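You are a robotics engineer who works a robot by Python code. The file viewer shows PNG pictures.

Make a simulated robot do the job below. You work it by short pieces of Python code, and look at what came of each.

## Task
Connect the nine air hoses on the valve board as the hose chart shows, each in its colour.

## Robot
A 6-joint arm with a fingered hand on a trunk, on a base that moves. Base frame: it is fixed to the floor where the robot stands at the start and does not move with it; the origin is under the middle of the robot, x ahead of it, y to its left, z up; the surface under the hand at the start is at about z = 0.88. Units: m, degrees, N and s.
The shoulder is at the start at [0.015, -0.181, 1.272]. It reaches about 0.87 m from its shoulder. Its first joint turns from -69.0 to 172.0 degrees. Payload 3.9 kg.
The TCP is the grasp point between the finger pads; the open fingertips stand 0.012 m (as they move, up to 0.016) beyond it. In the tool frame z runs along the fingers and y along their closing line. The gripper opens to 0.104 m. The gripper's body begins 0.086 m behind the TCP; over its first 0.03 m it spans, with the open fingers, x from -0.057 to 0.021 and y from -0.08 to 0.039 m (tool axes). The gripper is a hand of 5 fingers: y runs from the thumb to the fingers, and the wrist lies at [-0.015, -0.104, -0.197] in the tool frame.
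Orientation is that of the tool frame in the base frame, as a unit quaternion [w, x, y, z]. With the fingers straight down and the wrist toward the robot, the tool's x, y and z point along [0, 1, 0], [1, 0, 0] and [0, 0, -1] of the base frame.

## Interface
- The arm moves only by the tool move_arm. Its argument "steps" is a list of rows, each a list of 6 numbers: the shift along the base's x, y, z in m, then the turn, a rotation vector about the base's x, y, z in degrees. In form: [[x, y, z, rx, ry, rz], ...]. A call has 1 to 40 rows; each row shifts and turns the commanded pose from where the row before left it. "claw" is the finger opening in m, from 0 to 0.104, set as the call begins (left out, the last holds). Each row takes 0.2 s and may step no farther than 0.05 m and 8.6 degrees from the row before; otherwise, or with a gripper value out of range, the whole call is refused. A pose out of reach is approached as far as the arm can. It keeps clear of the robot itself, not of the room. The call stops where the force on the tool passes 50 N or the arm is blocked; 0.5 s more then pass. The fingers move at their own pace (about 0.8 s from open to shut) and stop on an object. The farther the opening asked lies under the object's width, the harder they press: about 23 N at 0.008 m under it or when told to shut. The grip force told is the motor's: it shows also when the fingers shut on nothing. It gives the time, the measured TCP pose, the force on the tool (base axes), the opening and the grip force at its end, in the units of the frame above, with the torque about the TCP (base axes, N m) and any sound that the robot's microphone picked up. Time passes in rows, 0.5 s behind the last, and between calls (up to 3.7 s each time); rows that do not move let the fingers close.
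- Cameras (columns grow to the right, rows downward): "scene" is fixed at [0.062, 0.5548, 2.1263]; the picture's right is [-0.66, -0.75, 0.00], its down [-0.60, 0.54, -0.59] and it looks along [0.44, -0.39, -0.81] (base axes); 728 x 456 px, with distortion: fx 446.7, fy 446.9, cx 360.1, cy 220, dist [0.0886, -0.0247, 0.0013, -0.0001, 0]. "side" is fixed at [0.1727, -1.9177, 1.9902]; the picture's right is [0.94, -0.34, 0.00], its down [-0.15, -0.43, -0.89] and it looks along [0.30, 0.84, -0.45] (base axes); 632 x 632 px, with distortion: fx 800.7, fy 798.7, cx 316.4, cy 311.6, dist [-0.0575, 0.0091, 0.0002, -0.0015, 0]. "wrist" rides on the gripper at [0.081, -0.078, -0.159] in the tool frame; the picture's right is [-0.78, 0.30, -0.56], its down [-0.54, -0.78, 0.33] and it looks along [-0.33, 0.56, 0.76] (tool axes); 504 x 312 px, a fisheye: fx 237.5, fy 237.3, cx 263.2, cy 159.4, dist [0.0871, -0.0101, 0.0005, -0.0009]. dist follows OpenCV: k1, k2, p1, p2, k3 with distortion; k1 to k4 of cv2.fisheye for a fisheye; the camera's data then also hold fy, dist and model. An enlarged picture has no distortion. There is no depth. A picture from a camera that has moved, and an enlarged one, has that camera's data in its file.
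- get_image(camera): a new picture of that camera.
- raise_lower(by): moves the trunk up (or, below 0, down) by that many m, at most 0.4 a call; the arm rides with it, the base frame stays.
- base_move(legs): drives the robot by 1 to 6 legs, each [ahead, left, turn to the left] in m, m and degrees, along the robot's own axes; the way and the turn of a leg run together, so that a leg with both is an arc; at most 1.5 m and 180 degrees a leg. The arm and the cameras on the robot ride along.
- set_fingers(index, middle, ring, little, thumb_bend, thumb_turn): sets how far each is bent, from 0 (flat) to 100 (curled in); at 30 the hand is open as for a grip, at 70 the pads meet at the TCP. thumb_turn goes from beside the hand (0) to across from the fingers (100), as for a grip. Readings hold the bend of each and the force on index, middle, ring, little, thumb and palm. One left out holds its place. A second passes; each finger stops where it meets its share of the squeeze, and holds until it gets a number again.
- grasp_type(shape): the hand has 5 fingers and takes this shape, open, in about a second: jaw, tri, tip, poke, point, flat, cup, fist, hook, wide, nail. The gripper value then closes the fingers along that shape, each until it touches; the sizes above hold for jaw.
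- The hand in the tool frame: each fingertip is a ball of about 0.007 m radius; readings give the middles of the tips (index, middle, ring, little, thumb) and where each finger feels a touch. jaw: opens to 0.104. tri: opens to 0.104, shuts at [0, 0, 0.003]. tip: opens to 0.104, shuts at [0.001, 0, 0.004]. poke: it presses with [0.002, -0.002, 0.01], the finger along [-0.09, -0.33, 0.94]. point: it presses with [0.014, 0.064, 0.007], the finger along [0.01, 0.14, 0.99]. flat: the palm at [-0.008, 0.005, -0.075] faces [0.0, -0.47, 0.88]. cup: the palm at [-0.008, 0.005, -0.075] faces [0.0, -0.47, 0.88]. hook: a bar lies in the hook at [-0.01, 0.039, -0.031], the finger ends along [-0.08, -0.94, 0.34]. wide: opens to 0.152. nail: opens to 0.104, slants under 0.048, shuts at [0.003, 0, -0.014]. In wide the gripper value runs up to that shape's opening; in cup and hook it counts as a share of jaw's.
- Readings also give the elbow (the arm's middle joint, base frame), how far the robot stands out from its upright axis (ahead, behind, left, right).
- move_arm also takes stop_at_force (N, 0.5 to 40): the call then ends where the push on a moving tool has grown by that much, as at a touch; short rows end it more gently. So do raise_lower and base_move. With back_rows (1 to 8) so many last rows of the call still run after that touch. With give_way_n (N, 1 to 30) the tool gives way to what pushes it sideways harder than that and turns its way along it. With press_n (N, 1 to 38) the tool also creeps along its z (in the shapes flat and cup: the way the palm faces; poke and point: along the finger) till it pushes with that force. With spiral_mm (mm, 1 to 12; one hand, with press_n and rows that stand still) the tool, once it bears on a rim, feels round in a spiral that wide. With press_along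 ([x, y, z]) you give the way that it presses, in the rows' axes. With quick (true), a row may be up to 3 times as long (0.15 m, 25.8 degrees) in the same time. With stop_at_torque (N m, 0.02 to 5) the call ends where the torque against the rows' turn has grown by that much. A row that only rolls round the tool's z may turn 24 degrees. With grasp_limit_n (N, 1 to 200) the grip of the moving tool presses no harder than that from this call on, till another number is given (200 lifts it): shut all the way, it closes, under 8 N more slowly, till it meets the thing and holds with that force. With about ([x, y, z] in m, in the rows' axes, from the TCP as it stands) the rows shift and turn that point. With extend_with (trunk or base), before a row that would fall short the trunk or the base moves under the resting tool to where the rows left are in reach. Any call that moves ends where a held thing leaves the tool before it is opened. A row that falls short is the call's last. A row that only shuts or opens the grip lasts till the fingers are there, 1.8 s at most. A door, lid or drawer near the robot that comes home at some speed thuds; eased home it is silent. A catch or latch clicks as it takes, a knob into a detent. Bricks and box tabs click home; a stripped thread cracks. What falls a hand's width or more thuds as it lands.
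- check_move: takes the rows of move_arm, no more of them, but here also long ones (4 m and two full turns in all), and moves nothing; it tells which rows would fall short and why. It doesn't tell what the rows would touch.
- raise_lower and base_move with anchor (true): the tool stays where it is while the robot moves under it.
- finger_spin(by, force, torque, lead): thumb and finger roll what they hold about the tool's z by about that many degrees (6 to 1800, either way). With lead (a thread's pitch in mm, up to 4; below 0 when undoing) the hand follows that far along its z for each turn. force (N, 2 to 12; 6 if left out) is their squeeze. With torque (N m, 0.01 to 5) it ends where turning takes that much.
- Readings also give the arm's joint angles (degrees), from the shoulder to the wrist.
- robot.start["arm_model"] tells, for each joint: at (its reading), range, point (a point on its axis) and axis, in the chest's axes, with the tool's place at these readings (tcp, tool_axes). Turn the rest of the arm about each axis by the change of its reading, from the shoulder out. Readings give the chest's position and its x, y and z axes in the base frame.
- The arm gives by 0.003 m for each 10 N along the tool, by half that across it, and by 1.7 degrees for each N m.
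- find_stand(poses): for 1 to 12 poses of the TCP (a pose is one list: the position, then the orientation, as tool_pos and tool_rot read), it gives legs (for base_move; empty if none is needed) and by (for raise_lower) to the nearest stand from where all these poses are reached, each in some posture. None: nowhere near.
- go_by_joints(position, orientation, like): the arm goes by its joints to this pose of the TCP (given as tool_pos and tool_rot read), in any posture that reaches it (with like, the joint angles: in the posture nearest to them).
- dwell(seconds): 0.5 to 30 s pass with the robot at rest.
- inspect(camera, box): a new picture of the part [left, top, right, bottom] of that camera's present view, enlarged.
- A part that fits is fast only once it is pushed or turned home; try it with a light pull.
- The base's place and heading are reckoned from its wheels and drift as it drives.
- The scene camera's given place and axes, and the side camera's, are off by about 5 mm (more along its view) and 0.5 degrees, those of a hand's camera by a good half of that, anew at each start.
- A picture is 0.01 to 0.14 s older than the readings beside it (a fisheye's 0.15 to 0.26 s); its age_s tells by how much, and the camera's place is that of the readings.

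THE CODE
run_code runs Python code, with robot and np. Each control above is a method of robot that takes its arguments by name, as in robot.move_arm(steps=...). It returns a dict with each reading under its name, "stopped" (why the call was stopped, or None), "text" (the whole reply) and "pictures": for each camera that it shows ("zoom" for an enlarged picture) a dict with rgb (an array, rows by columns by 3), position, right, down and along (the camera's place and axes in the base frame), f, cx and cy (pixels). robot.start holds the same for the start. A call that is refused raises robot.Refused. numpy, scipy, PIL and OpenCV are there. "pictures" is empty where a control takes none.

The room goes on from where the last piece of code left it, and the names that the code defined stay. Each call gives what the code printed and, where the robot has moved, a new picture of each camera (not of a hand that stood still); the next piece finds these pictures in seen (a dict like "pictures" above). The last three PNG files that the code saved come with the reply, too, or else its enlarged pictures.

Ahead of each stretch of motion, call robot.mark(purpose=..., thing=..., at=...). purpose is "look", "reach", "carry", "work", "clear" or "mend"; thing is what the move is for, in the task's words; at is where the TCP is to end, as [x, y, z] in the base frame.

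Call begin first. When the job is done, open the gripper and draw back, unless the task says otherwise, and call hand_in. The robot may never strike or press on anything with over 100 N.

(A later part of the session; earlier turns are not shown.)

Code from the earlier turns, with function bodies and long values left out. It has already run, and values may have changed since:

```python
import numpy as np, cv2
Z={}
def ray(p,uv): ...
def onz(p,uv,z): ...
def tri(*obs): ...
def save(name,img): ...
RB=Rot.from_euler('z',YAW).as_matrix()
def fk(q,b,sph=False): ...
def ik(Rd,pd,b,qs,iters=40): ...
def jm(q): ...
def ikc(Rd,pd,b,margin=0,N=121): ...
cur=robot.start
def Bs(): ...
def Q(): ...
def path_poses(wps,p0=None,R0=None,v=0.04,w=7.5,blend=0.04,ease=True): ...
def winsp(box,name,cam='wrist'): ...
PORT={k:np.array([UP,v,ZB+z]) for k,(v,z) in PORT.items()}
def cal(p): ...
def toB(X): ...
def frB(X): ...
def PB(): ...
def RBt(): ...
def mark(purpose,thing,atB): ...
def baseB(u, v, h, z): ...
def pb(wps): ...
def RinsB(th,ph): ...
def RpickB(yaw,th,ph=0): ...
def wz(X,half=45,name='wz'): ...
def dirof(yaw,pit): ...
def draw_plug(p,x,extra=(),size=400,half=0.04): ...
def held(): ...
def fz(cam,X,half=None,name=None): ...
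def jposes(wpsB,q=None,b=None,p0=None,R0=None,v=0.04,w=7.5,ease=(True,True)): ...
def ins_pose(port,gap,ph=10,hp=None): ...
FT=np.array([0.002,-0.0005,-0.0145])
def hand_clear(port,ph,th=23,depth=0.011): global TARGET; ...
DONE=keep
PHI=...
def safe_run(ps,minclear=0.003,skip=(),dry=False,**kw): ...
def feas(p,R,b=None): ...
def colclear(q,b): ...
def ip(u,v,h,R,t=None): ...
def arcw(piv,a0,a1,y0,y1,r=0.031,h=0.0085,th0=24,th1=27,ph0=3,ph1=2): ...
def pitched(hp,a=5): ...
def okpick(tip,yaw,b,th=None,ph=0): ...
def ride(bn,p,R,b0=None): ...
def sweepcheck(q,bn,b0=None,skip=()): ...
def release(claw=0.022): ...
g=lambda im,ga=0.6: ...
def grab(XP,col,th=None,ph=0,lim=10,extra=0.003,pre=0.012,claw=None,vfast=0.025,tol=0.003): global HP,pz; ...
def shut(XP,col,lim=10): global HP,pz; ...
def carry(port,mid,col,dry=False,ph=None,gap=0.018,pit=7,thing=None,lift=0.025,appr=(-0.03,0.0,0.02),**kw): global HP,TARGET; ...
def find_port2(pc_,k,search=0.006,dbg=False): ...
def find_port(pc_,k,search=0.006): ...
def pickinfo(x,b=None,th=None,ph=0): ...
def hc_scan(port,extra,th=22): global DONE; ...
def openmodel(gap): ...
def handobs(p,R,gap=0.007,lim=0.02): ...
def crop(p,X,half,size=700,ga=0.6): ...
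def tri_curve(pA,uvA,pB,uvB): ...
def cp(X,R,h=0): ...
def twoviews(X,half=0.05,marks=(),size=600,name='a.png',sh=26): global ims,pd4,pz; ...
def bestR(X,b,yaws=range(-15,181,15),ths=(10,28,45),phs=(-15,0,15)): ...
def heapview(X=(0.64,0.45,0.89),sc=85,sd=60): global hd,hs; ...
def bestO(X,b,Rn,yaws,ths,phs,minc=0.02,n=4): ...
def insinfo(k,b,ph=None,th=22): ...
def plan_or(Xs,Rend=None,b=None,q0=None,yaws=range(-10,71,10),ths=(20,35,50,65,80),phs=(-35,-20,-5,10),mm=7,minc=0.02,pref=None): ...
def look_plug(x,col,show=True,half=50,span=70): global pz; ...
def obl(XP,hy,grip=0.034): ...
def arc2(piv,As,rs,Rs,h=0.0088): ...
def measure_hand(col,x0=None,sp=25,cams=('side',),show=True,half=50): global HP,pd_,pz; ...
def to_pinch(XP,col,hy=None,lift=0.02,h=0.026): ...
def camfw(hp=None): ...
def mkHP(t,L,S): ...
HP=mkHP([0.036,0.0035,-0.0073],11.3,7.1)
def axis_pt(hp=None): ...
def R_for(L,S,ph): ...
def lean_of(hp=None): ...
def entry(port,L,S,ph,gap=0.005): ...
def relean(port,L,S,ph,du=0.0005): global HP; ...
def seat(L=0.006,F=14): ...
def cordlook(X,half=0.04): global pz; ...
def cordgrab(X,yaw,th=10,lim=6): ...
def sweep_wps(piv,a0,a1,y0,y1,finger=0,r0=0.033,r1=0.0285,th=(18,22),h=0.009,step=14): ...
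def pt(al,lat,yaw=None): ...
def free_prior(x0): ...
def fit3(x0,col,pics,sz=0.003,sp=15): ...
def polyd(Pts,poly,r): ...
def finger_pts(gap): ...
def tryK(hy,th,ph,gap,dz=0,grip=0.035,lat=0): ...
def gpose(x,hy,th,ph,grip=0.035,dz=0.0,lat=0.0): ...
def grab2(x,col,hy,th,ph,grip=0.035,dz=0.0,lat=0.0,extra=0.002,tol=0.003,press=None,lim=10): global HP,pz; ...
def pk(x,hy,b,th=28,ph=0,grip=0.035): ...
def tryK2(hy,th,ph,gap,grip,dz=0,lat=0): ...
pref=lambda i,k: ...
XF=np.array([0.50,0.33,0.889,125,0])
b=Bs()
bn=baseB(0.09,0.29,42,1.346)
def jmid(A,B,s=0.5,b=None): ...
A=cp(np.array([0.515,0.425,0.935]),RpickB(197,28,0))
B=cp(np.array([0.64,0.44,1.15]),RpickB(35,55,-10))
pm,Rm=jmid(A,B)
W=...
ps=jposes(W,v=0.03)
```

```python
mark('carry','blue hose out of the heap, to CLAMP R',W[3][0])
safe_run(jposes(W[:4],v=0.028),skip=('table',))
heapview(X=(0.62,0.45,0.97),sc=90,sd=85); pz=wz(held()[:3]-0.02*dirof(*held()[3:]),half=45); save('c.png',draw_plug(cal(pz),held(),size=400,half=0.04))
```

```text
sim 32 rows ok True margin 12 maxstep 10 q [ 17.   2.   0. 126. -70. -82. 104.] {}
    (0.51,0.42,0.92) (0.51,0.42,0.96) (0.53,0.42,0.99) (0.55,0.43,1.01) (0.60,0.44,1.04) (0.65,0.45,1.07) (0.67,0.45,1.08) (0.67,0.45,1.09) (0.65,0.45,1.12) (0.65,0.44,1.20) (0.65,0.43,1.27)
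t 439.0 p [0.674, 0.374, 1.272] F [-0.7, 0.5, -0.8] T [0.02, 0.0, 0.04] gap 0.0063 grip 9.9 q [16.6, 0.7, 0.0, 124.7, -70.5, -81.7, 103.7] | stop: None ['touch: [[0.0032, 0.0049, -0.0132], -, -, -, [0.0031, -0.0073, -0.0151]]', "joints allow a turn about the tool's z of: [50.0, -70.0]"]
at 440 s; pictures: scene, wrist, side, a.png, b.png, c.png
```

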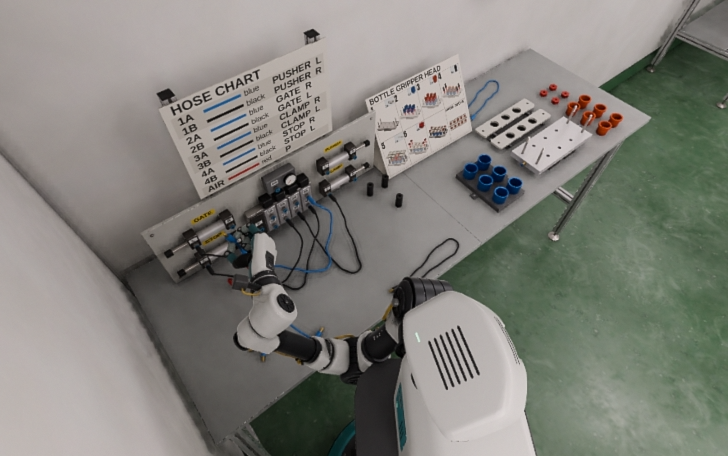

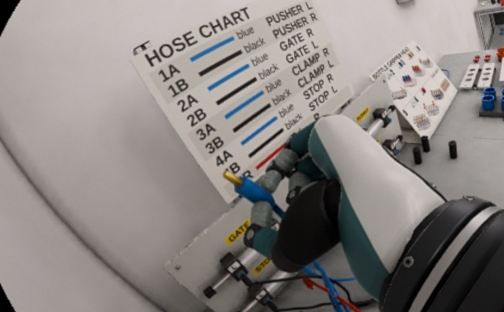

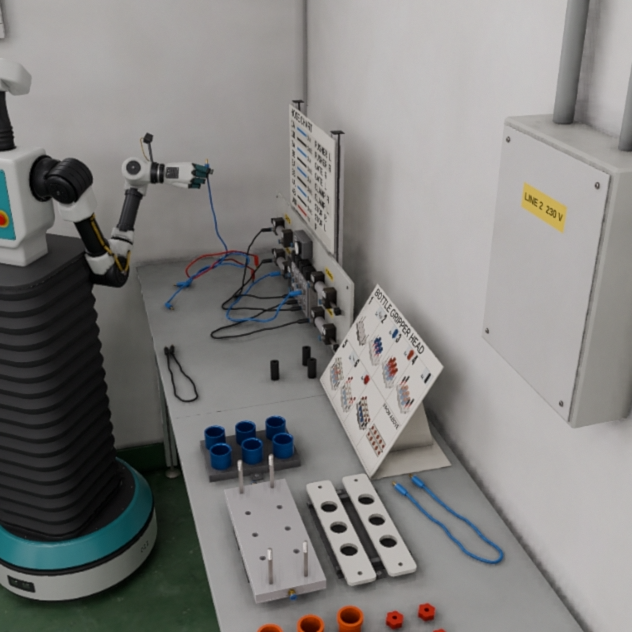

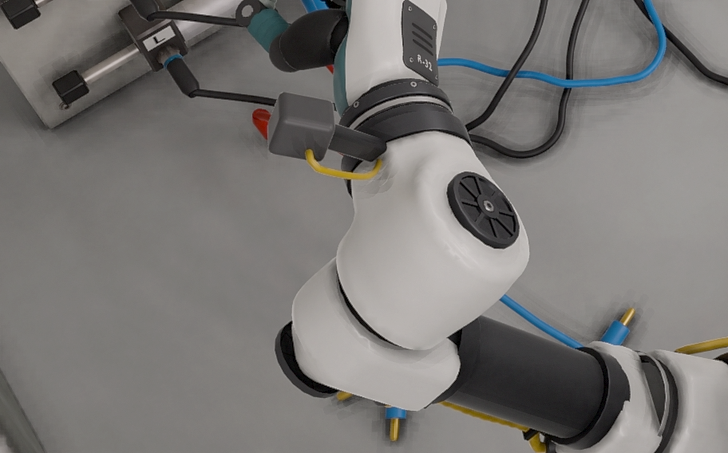

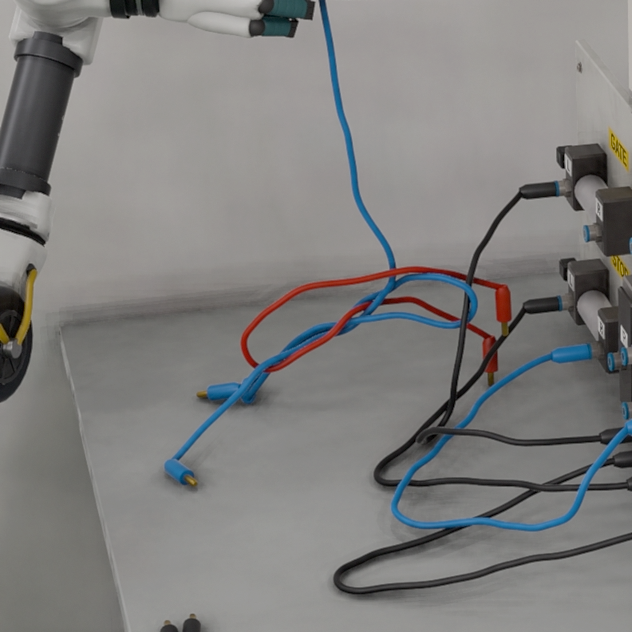

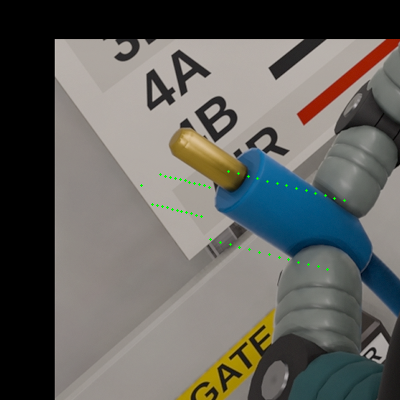

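```python
def szoom(box,name):
    p=robot.inspect(camera='side',box=box)['pictures']['zoom']; Z[name]=p; return p
t1=szoom([160,225,280,320],'t1'); save('a.png',cv2.resize(g(t1['rgb'],0.7),None,fx=1.6,fy=1.6,interpolation=cv2.INTER_CUBIC))
t2=szoom([195,235,265,290],'t2'); save('b.png',cv2.resize(g(t2['rgb'],0.7),None,fx=1.6,fy=1.6,interpolation=cv2.INTER_CUBIC))
t3=winsp([270,230,390,312],'t3'); save('c.png',g(t3['rgb'],0.7))
```

```text
at 440 s; pictures: a.png, b.png, c.png
```

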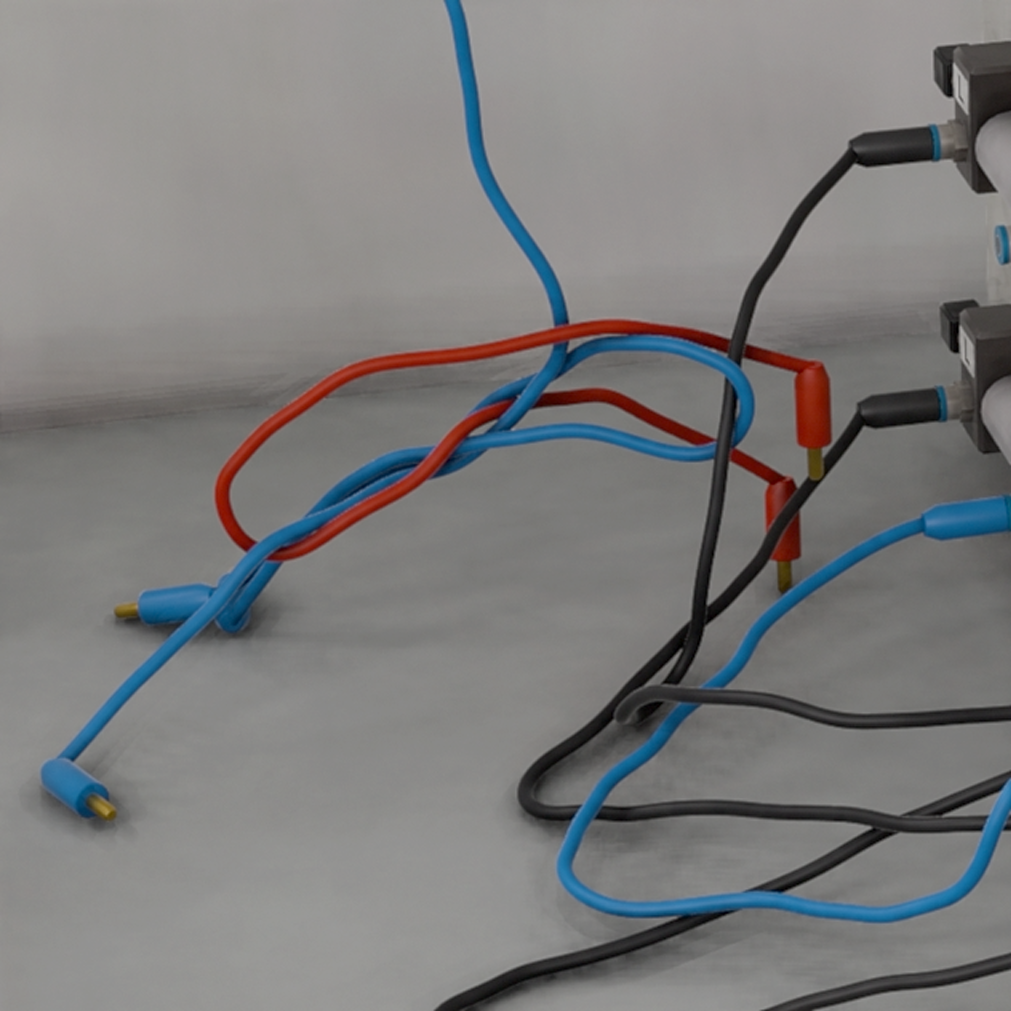

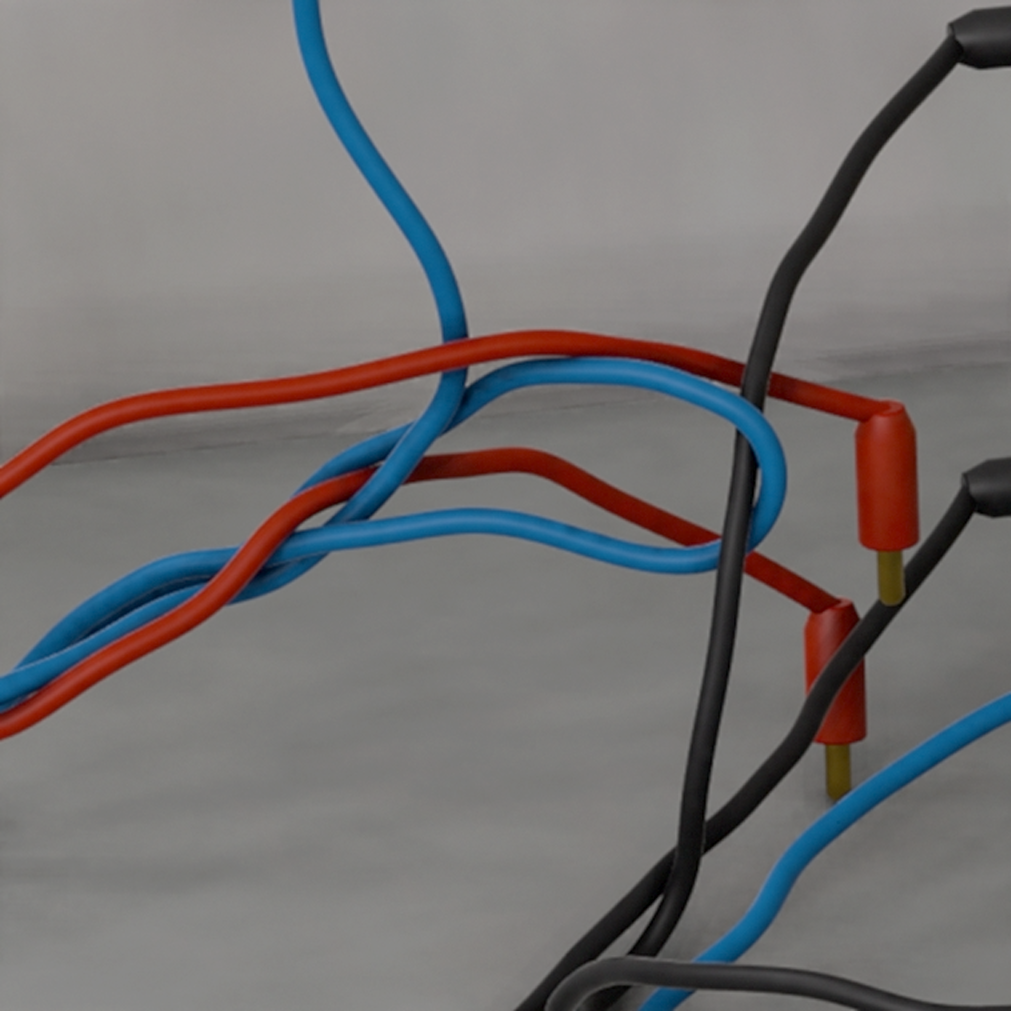

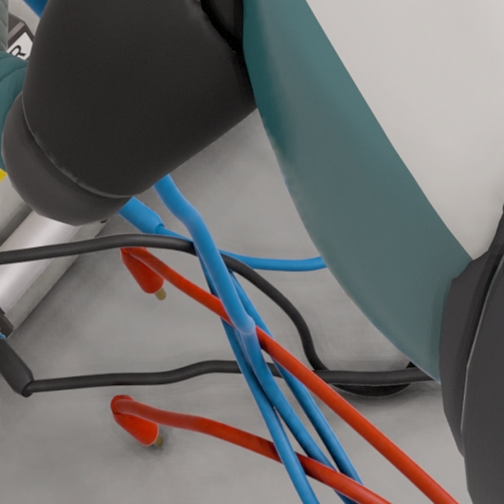

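```python
W2=[cp(np.array([0.635,0.41,1.42]),RpickB(15,82,-8))]
print(feas(*W2[0]))
mark('carry','blue hose out of the heap, to CLAMP R',W2[0][0])
safe_run(path_poses(pb(W2),v=0.018,w=4),skip=('table',))
t1=szoom([150,195,290,325],'t1'); save('a.png',cv2.resize(g(t1['rgb'],0.7),None,fx=1.5,fy=1.5,interpolation=cv2.INTER_CUBIC)); print(cur['finger forces'])
```

```text
[ 41.5155   3.3217   0.     122.9302 -74.3446 -89.5118  95.4761]
  sim 10 rows ok True margin 18 maxstep 3 q [ 42.   3.   0. 123. -74. -90.  95.] {}
    (0.65,0.43,1.28) (0.65,0.43,1.33) (0.65,0.42,1.38) (0.65,0.41,1.42)
t 442.7 p [0.6697, 0.3547, 1.4131] F [0.4, -0.2, -1.4] T [0.02, -0.03, 0.03] gap 0.0062 grip 9.9 q [40.7, 1.7, 0.0, 122.1, -75.9, -88.6, 95.5] | stop: None ['touch: [[0.0026, 0.0047, -0.0125], -, -, -, [0.0007, -0.0079, -0.0153]]', "joints allow a turn about the tool's z of: [40.0, -80.0]"]
[10.8, 0.0, 0.0, 0.1, 10.8, 0.0]
at 443 s; pictures: scene, wrist, side, a.png
```

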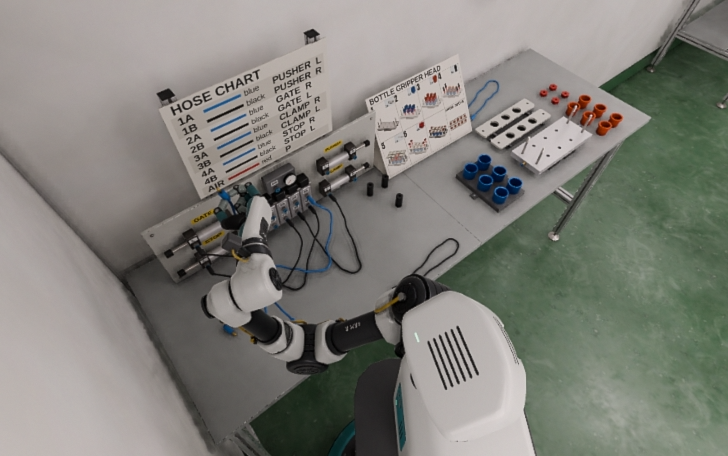

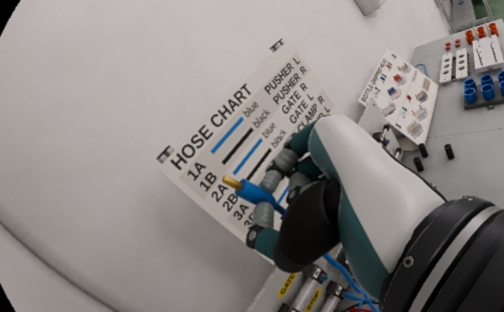

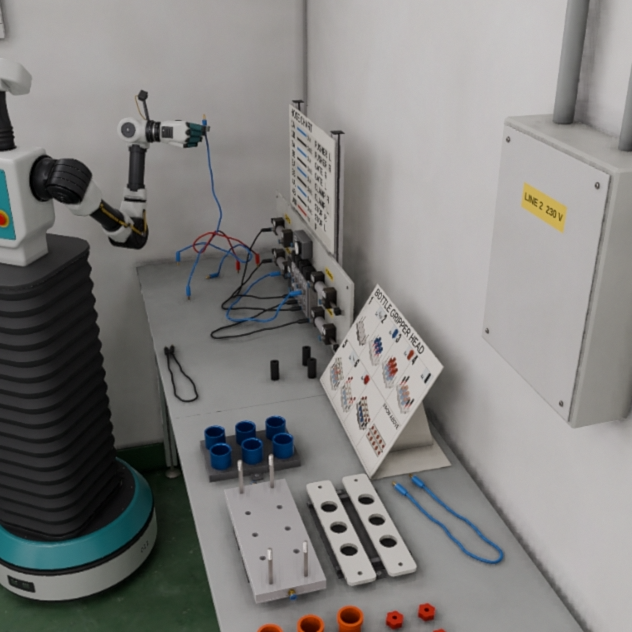

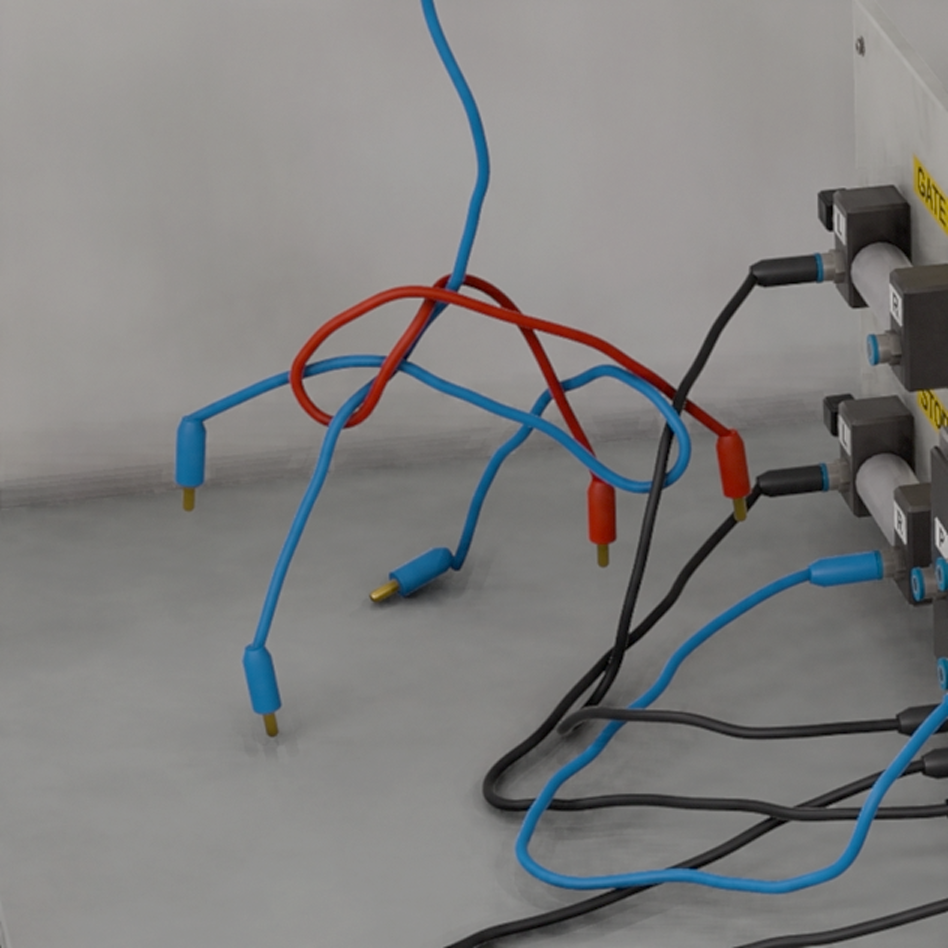

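```python
t2=szoom([185,222,240,266],'t2'); save('a.png',cv2.resize(g(t2['rgb'],0.7),None,fx=1.5,fy=1.5,interpolation=cv2.INTER_CUBIC))
t3=winsp([310,250,400,312],'t3'); save('c.png',g(t3['rgb'],0.7))
t4=robot.inspect(camera='scene',box=[180,235,330,350])['pictures']['zoom']; save('b.png',g(t4['rgb'],0.7))
```

```text
at 445 s; pictures: a.png, c.png, b.png
```

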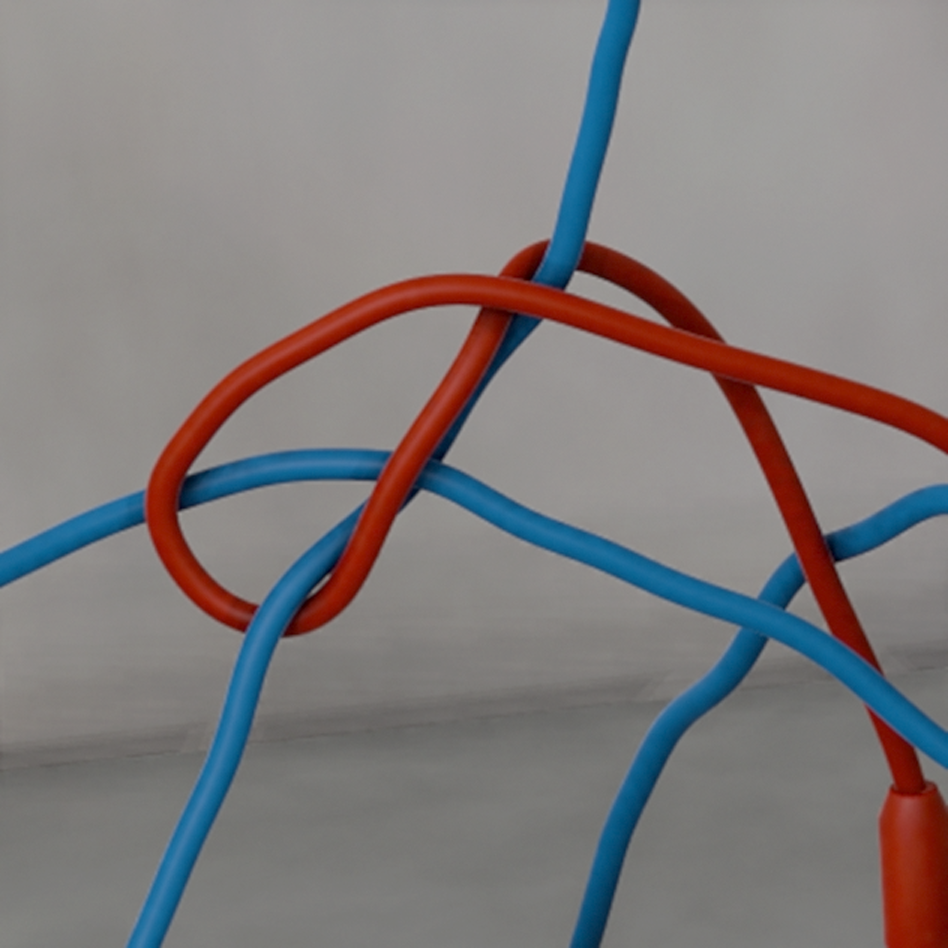

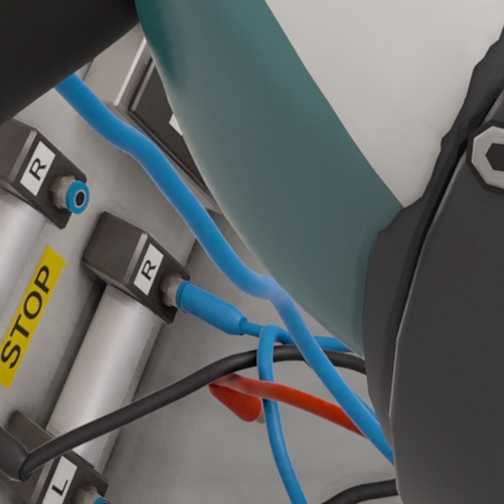

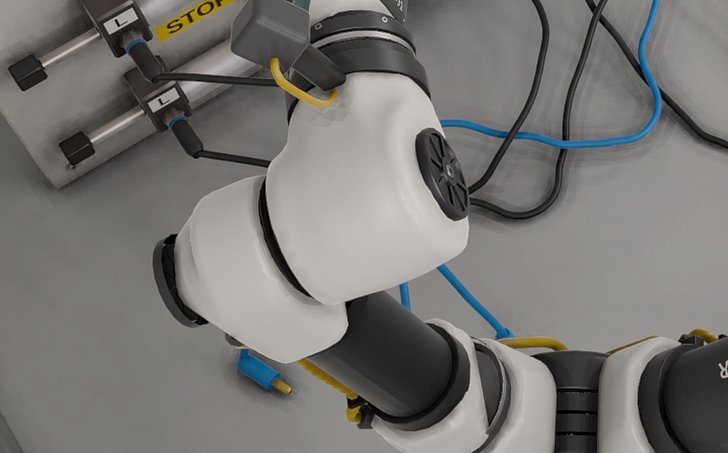

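```python
t1=szoom([150,195,290,325],'t1'); s=1.5
X,e=tri((cal(t1),np.array([731,437])/s),(cal(t3),np.array([215,388]))); print('red near-leg plug rear',X.round(3),e)
print('B table plug tip',onz(cal(t4),(290,392),0.889).round(3),onz(cal(t1),np.array([372,598])/s,0.889).round(3))
X,e=tri((cal(t1),np.array([260,648])/s),(cal(t4),np.array([505,335]))); print('C2 rear',X.round(3),e)
for nm,uv in (('red far tip',(603,565)),('B hanging tip',(189,510)),('C2 tip',(272,735)),('twist',(400,355))):
    o,d=ray(cal(t1),np.array(uv)/s); print(nm,[ (o+d*(v-o[1])/d[1]).round(3) for v in (0.40,0.45,0.50,0.55)])
measure_hand('blue')
```

```text
red near-leg plug rear [0.779 0.418 0.996] 0.002696755276176389
B table plug tip [0.624 0.527 0.889] [0.62  0.521 0.889]
C2 rear [0.548 0.386 0.931] 0.0009797141010755063
red far tip [array([0.714, 0.4  , 0.947]), array([0.723, 0.45 , 0.924]), array([0.732, 0.5  , 0.902]), array([0.741, 0.55 , 0.879])]
B hanging tip [array([0.523, 0.4  , 0.999]), array([0.528, 0.45 , 0.977]), array([0.533, 0.5  , 0.956]), array([0.538, 0.55 , 0.934])]
C2 tip [array([0.553, 0.4  , 0.88 ]), array([0.558, 0.45 , 0.856]), array([0.564, 0.5  , 0.831]), array([0.57 , 0.55 , 0.807])]
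twist [array([0.624, 0.4  , 1.064]), array([0.631, 0.45 , 1.043]), array([0.639, 0.5  , 1.023]), array([0.646, 0.55 , 1.003])]
tri [-9.4  3.   4.2] 0.8
[ 0.6371  0.4239  1.4544 68.2614 71.6553]
in hand: tip [ 0.0412 -0.0058 -0.0129] lean -4.1 skew -4.9 grip@39.6 mm, axis beyond contacts 3.9 mm, lateral -0.9
[ 0.6364  0.4235  1.4553 87.4567 76.3594] [45, 42]
at 445 s; pictures: o1.png
```

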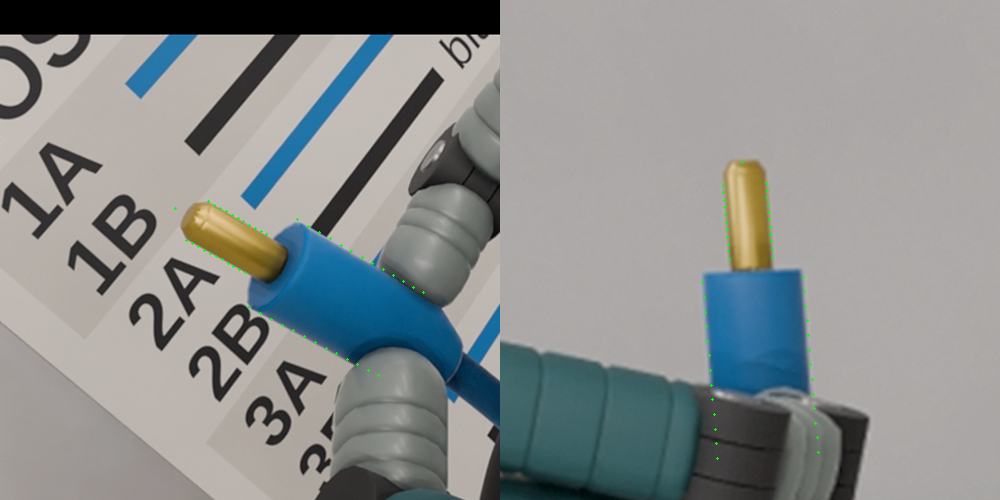

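```python
Xn=PB()+RBt()@FT; print(Xn)
for y in (15,25,35):
    for th in (110,120,130):
        for ph in (-8,0):
            q=feas(*cp(Xn,RpickB(y,th,ph))); print(y,th,ph,None if q is None else (q.round(0),round(colclear(q,Bs())*1000)))
TARGET=None
```

```text
[0.6323 0.4113 1.4179]
15 110 -8 (array([ 24.,  13.,   0., 123., -80., -72., 134.]), 36)
15 110 0 (array([ 28.,   9.,   0., 121., -81., -75., 136.]), 28)
15 120 -8 (array([ 20.,  19.,   0., 119., -85., -70., 150.]), 56)
15 120 0 (array([ 24.,  14.,   0., 118., -86., -73., 152.]), 40)
15 130 -8 (array([ 17.,  24.,   0., 115., -91., -70., 166.]), 78)
15 130 0 (array([ 21.,  19.,   0., 113., -92., -72., 168.]), 57)
25 110 -8 (array([ 20.,  17.,   0., 129., -69., -70., 133.]), 50)
25 110 0 (array([ 24.,  12.,   0., 128., -70., -73., 134.]), 33)
25 120 -8 (array([ 15.,  24.,   0., 125., -75., -68., 152.]), 75)
25 120 0 (array([ 20.,  17.,   0., 124., -76., -69., 152.]), 49)
25 130 -8 (array([ 13.,  29.,   0., 119., -83., -67., 170.]), 96)
25 130 0 (array([ 17.,  22.,   0., 119., -84., -68., 169.]), 67)
35 110 -8 (array([ 15.,  26.,   0., 134., -57., -71., 137.]), 86)
35 110 0 (array([ 20.,  19.,   0., 134., -57., -73., 135.]), 56)
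35 120 -8 (array([ 10.,  33.,   0., 129., -65., -68., 158.]), 110)
35 120 0 (array([ 15.,  23.,   0., 130., -65., -68., 154.]), 73)
35 130 -8 None
35 130 0 None
at 445 s; pictures: none, as the robot has not moved
```

```python
Wt=[cp(Xn+[-0.01,0.012,-0.01],RpickB(17,103,-6)),cp(Xn+[-0.02,0.025,-0.02],RpickB(18,124,-4))]
mark('mend','swing the blue plug back to its angle in the pinch',Wt[-1][0])
safe_run(path_poses(pb(Wt),v=0.02,w=6),skip=('table',),claw=0.0,grasp_limit_n=5)
print(cur['finger forces']); HP0=HP
pz=wz(held()[:3]-0.02*dirof(*held()[3:]),half=55); pd_=fz('side',Xn+[-0.02,0.025,-0.005],half=22)
save('a.png',np.hstack([cv2.resize(g(p_['rgb'],0.7),(500,500)) for p_ in (pz,pd_)]))
```

```text
sim 9 rows ok True margin 11 maxstep 9 q [ 18.  11.   0. 117. -94. -66. 161.] {}
    (0.64,0.42,1.41) (0.63,0.43,1.41) (0.62,0.44,1.40)
t 447.1 p [0.6522, 0.3827, 1.4062] F [0.0, -0.2, -0.7] T [0.02, 0.03, -0.03] gap 0.0064 grip 4.7 q [18.1, 9.9, 0.0, 116.2, -94.7, -65.4, 160.8] | stop: None ['touch: [[0.0032, 0.0046, -0.0135], -, -, -, [0.0013, -0.0075, -0.014]]', "joints allow a turn about the tool's z of: [80.0, -110.0]"]
[6.1, 0.1, 0.0, 0.0, 6.5, 0.1]
at 447 s; pictures: scene, wrist, side, a.png
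```

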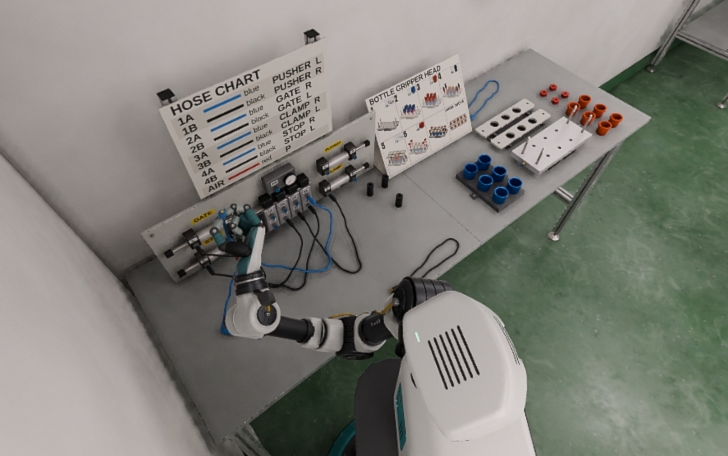

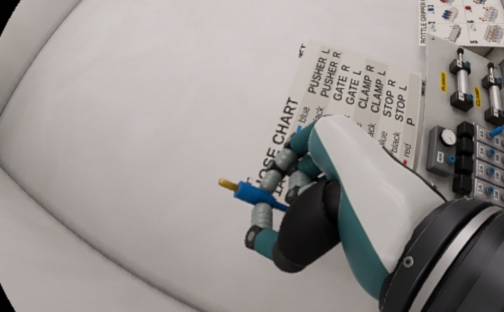

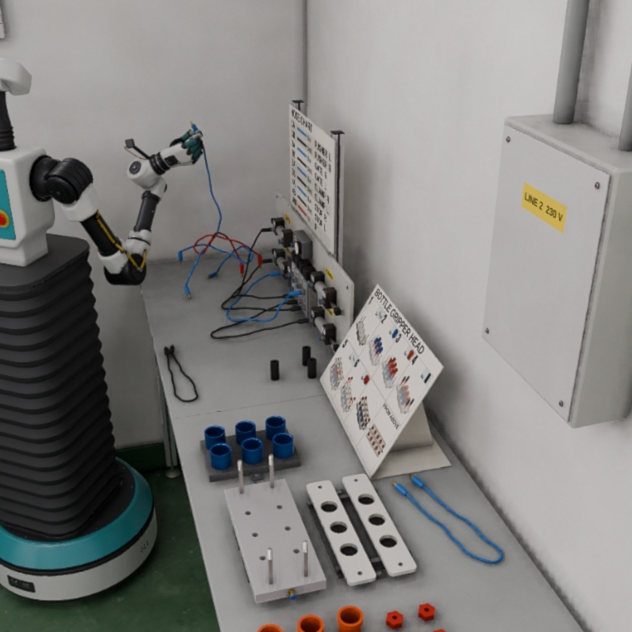

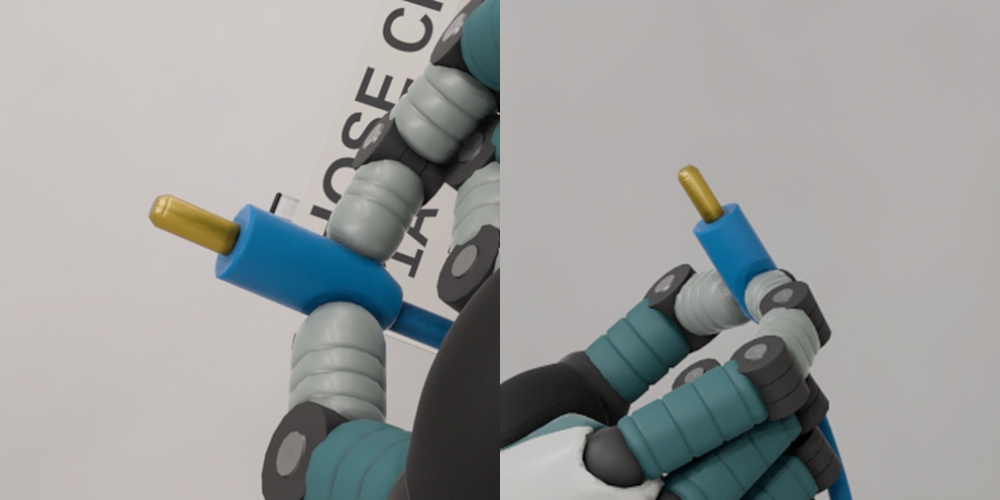

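```python
HP=pitched(HP0,-12); measure_hand('blue'); print(camfw(),cur['finger forces'])
```

```text
tri [ 3.  -0.2  1.5] 0.6
[  0.6045   0.4428   1.4366 150.2306  72.9271]
in hand: tip [ 0.0361 -0.0066 -0.0003] lean 17.9 skew -5.9 grip@36.7 mm, axis beyond contacts 2.4 mm, lateral -1.4
[  0.6042   0.4421   1.4362 167.0176  71.1194] [45, 31]
0.9 [6.1, 0.1, 0.0, 0.0, 6.5, 0.1]
at 451 s; pictures: o1.png
```

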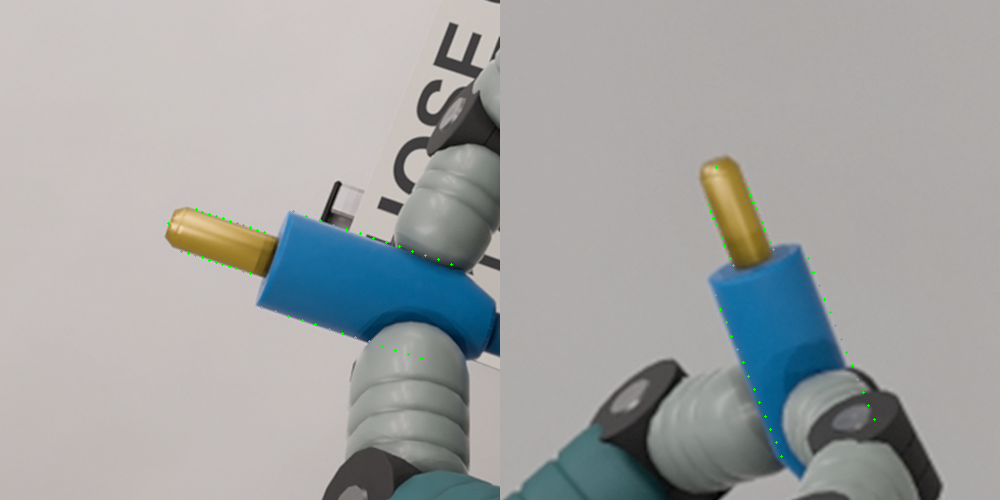

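```python
measure_hand('blue'); print(camfw())
t1=szoom([150,195,290,325],'t1'); save('a.png',cv2.resize(g(t1['rgb'],0.7),None,fx=1.3,fy=1.3,interpolation=cv2.INTER_CUBIC))
print(insinfo('3A',Bs(),th=22))
```

```text
tri [ 1.7 -0.1  1.1] 0.5
[  0.6067   0.4421   1.4372 147.2121  76.5141]
in hand: tip [ 0.0358 -0.0052  0.0016] lean 21.7 skew -3.7 grip@37.0 mm, axis beyond contacts 1.9 mm, lateral -1.4
[  0.6063   0.4414   1.4372 166.9228  75.4836] [46, 36]
-13.0
[(71, 17), (92, 10)]
at 455 s; pictures: o1.png, a.png
```

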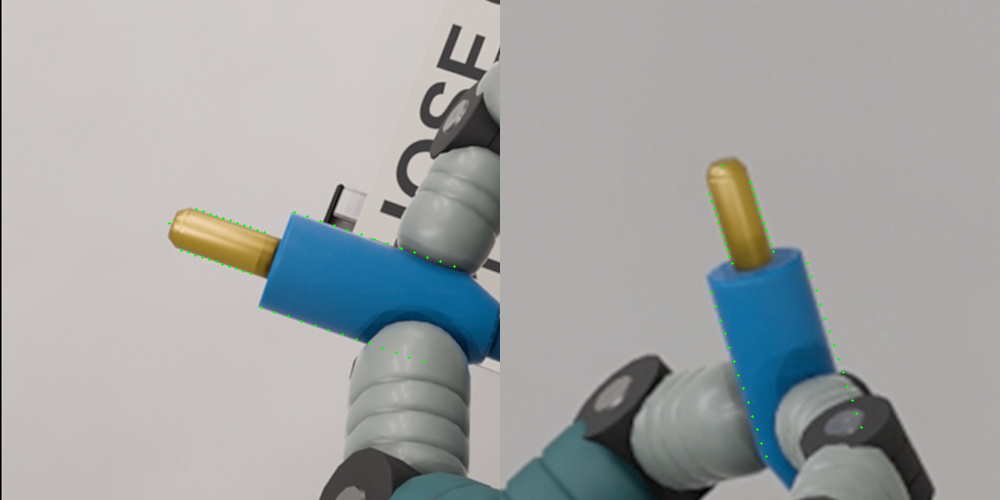

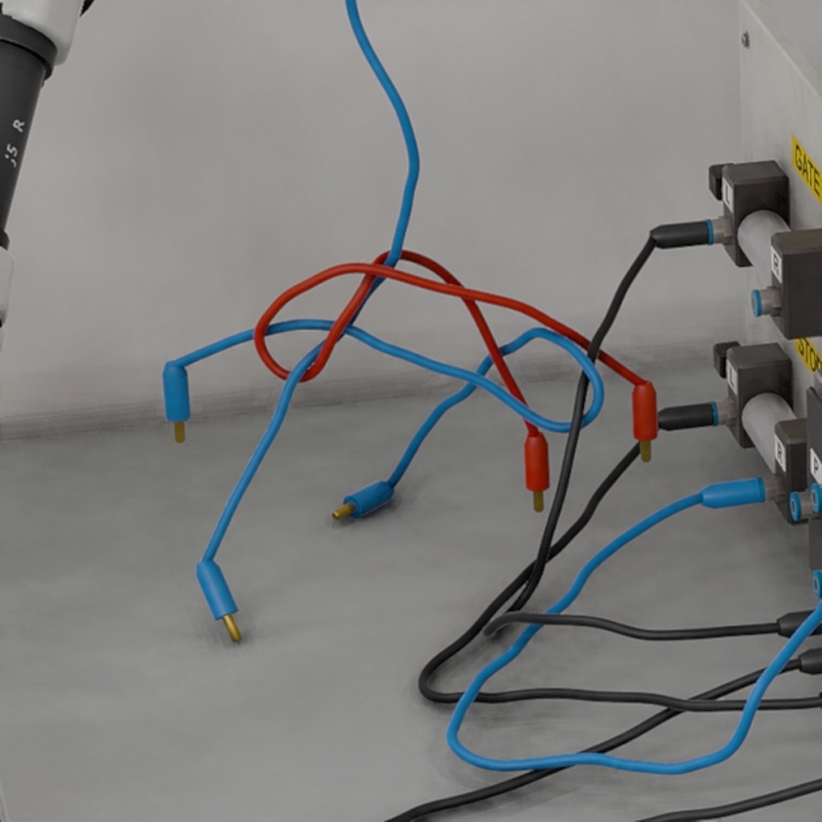

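```python
D0=set(DONE)
for extra in ({'3A'},{'3A','GATE R'}):
    DONE=D0|extra; print(extra)
    for k in ('1B','P','2A','1A'):
        print('  ',k,[(ph,hand_clear(k,ph,24)) for ph in (-12,-4,4,12)])
DONE=D0
measure_hand('blue'); print(camfw())
```

```text
{'3A'}
   1B [(-12, (-3, 'cyl', 28)), (-4, (8, 'plugs', 20)), (4, (3, 'plugs', 20)), (12, (-1, 'plugs', 20))]
   P [(-12, (12, 'ports', 17)), (-4, (8, 'ports', 17)), (4, (7, 'ports', 17)), (12, (7, 'ports', 17))]
   2A [(-12, (4, 'ports', 15)), (-4, (5, 'ports', 15)), (4, (3, 'plugs', 20)), (12, (-1, 'plugs', 20))]
   1A [(-12, (16, 'ports', 18)), (-4, (13, 'ports', 18)), (4, (11, 'ports', 18)), (12, (9, 'ports', 18))]
{'3A', 'GATE R'}
   1B [(-12, (-3, 'cyl', 28)), (-4, (8, 'plugs', 20)), (4, (3, 'plugs', 20)), (12, (-1, 'plugs', 20))]
   P [(-12, (9, 'plugs', 1)), (-4, (8, 'ports', 17)), (4, (7, 'ports', 17)), (12, (7, 'ports', 17))]
   2A [(-12, (4, 'ports', 15)), (-4, (5, 'ports', 15)), (4, (3, 'plugs', 20)), (12, (-1, 'plugs', 20))]
   1A [(-12, (16, 'ports', 18)), (-4, (13, 'ports', 18)), (4, (11, 'ports', 18)), (12, (9, 'ports', 18))]
tri [-0.   0.1  0.6] 0.5
[  0.6067   0.4421   1.4372 147.1847  76.5297]
in hand: tip [ 0.0358 -0.0052  0.0016] lean 21.5 skew -3.8 grip@37.0 mm, axis beyond contacts 2.0 mm, lateral -1.4
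[  0.6063   0.4414   1.4372 167.1004  75.2889] [46, 35]
-12.4
at 455 s; pictures: o1.png
```

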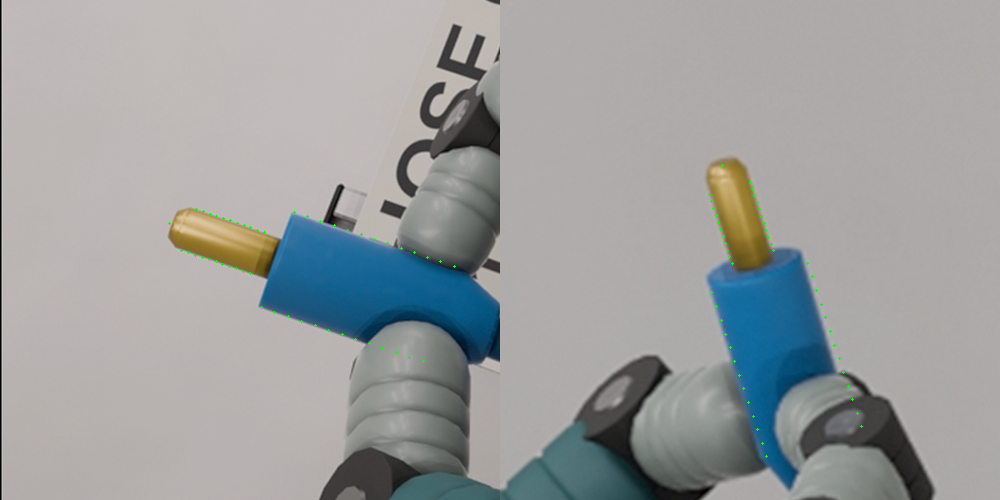

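```python
Xs=[np.array(x) for x in ([0.605,0.485,1.35],[0.60,0.51,1.28],[0.625,0.49,1.19],[0.70,0.43,1.10])]
pref=lambda i,k: (k[1]-[118,110,85,50][i])**2*1.0+abs(k[2]-[0,0,0,8][i])*3+(k[0]-[18,18,15,10][i])**2*0.1
W=plan_or(Xs,yaws=range(-10,51,10),ths=(40,55,70,85,100,110,120),phs=(-20,-10,0,10),pref=pref)
print([ (ph,hand_clear('GATE R',ph,20)) for ph in (0,8,15,22)],[insinfo('GATE R',Bs(),ph,20) for ph in (0,8,15)])
PHI['GATE R']=8
carry('GATE R',W,'blue',lift=0,pit=3,dry=True,appr=(-0.02,0.004,0.003))
```

```text
[((30, 110, -20), 23), ((40, 100, -20), 24), ((40, 85, -20), 28), ((30, 70, -20), 31)]
[(0, (19, 'cyl', 15)), (8, (13, 'chart', 28)), (15, (11, 'chart', 28)), (22, (11, 'chart', 28))] [[(49, 10), None], [(57, 9), None], [(63, 9), None]]
Traceback (most recent call last):
  File "code289", line 6, in <module>
    carry('GATE R',W,'blue',lift=0,pit=3,dry=True,appr=(-0.02,0.004,0.003))
    ~~~~~^^^^^^^^^^^^^^^^^^^^^^^^^^^^^^^^^^^^^^^^^^^^^^^^^^^^^^^^^^^^^^^^^^
  File "code131", line 7, in carry
    ps=jposes(w); mark('carry',thing or '%s hose end to port %s'%(col,port),p)
  File "code57", line 14, in jposes
    Rl=Rl if R is None else R; qs.append(keyq(Rl,p,b,qs[-1]))
                                         ~~~~^^^^^^^^^^^^^^^
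  File "code57", line 7, in keyq
    if not ok: raise RuntimeError('no IK at %s'%toB(p))
               ^^^^^^^^^^^^^^^^^^^^^^^^^^^^^^^^^^^^^^^^
RuntimeError: no IK at [0.7671 0.3827 1.0409]
at 455 s; pictures: none, as the robot has not moved
```

```python
TARGET='GATE R'; hp=pitched(HP,3)
for st in [(0.0823,0.3295,54.2),(0.07,0.31,48),(0.09,0.29,42),(0.10,0.33,40)]:
    b=baseB(*st,1.346)
    for ph in (-16,-8,0,8):
        o=[]
        for gap in (0.04,0.018,-0.021):
            p_,R_=ins_pose('GATE R',gap,ph,hp=hp); q=feas(p_,R_,b)
            o.append(None if q is None else (round(q[3]),round(jm(q))))
        print(st,ph,o,None if q is None else q.round(0),handobs(p_,R_,0.007,0.012))
TARGET=None
```

```text
(0.0823, 0.3295, 54.2) -16 [None, (50, 0), (32, 9)] [  53.   21.    0.   32.  -41. -106.  128.] {}
(0.0823, 0.3295, 54.2) -8 [None, None, (43, 7)] [  50.   23.    0.   43.  -32. -108.  127.] {}
(0.0823, 0.3295, 54.2) 0 [None, None, (52, 5)] [  47.   25.    0.   52.  -23. -110.  128.] {}
(0.0823, 0.3295, 54.2) 8 [None, None, (59, 4)] [  43.   28.    0.   59.  -13. -111.  130.] {'chart': (7, 28)}
(0.07, 0.31, 48) -16 [(40, 4), (28, 9), None] None {}
(0.07, 0.31, 48) -8 [(49, 3), (39, 7), None] None {}
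(0.07, 0.31, 48) 0 [(57, 1), (49, 6), (28, 16)] [ 62.  16.   0.  28. -32. -99. 131.] {}
(0.07, 0.31, 48) 8 [(65, 0), (57, 4), (39, 13)] [  57.   18.    0.   39.  -23. -102.  130.] {'chart': (7, 28)}
(0.09, 0.29, 42) -16 [(31, 6), None, None] None {}
(0.09, 0.29, 42) -8 [(42, 5), (31, 9), None] None {}
(0.09, 0.29, 42) 0 [(51, 4), (42, 8), None] None {}
(0.09, 0.29, 42) 8 [(59, 3), (51, 6), (32, 16)] [ 62.   8.   0.  32. -29. -99. 132.] {'chart': (7, 28)}
(0.1, 0.33, 40) -16 [(45, 4), (35, 7), None] None {}
(0.1, 0.33, 40) -8 [(53, 3), (45, 6), (23, 15)] [  63.    6.    0.   23.  -43. -100.  132.] {}
(0.1, 0.33, 40) 0 [(60, 2), (53, 5), (36, 13)] [  58.    7.    0.   36.  -36. -102.  128.] {}
(0.1, 0.33, 40) 8 [(67, 1), (61, 4), (46, 11)] [  55.    9.    0.   46.  -28. -104.  127.] {'chart': (7, 28)}
at 455 s; pictures: none, as the robot has not moved
```

```python
Wl=[cp(Xs[0],RpickB(26,116,-12)),cp(Xs[1],RpickB(34,106,-16)),cp(np.array([0.63,0.51,1.20]),RpickB(36,88,-16))]
print([(round(jm(feas(*x))),round(colclear(feas(*x),Bs())*1000)) for x in Wl])
mark('carry','blue hose end to port GATE R',Wl[-1][0])
safe_run(jposes(Wl,v=0.02,w=6),skip=('table',),claw=0.0,grasp_limit_n=12)
t1=szoom([150,205,290,335],'t1'); save('a.png',cv2.resize(g(t1['rgb'],0.7),None,fx=1.3,fy=1.3,interpolation=cv2.INTER_CUBIC))
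```

```text
[(14, -20), (14, -38), (24, -43)]
  sim 14 rows ok True margin 12 maxstep 3 q [  2.   1.   0. 111. -83. -55. 144.] {}
    (0.62,0.46,1.39) (0.62,0.50,1.35) (0.61,0.52,1.29) (0.63,0.52,1.24) (0.64,0.52,1.20)
t 457.8 p [0.6725, 0.4582, 1.1955] F [0.2, 0.2, -0.7] T [0.02, -0.02, -0.01] gap 0.006 grip 12.4 q [2.1, -0.3, 0.0, 110.2, -84.4, -54.6, 144.3] | stop: None ['touch: [[0.0031, 0.0047, -0.0135], -, -, -, [0.0024, -0.0075, -0.0127]]', "joints allow a turn about the tool's z of: [10.0, -130.0]"]
at 458 s; pictures: scene, wrist, side, a.png
```

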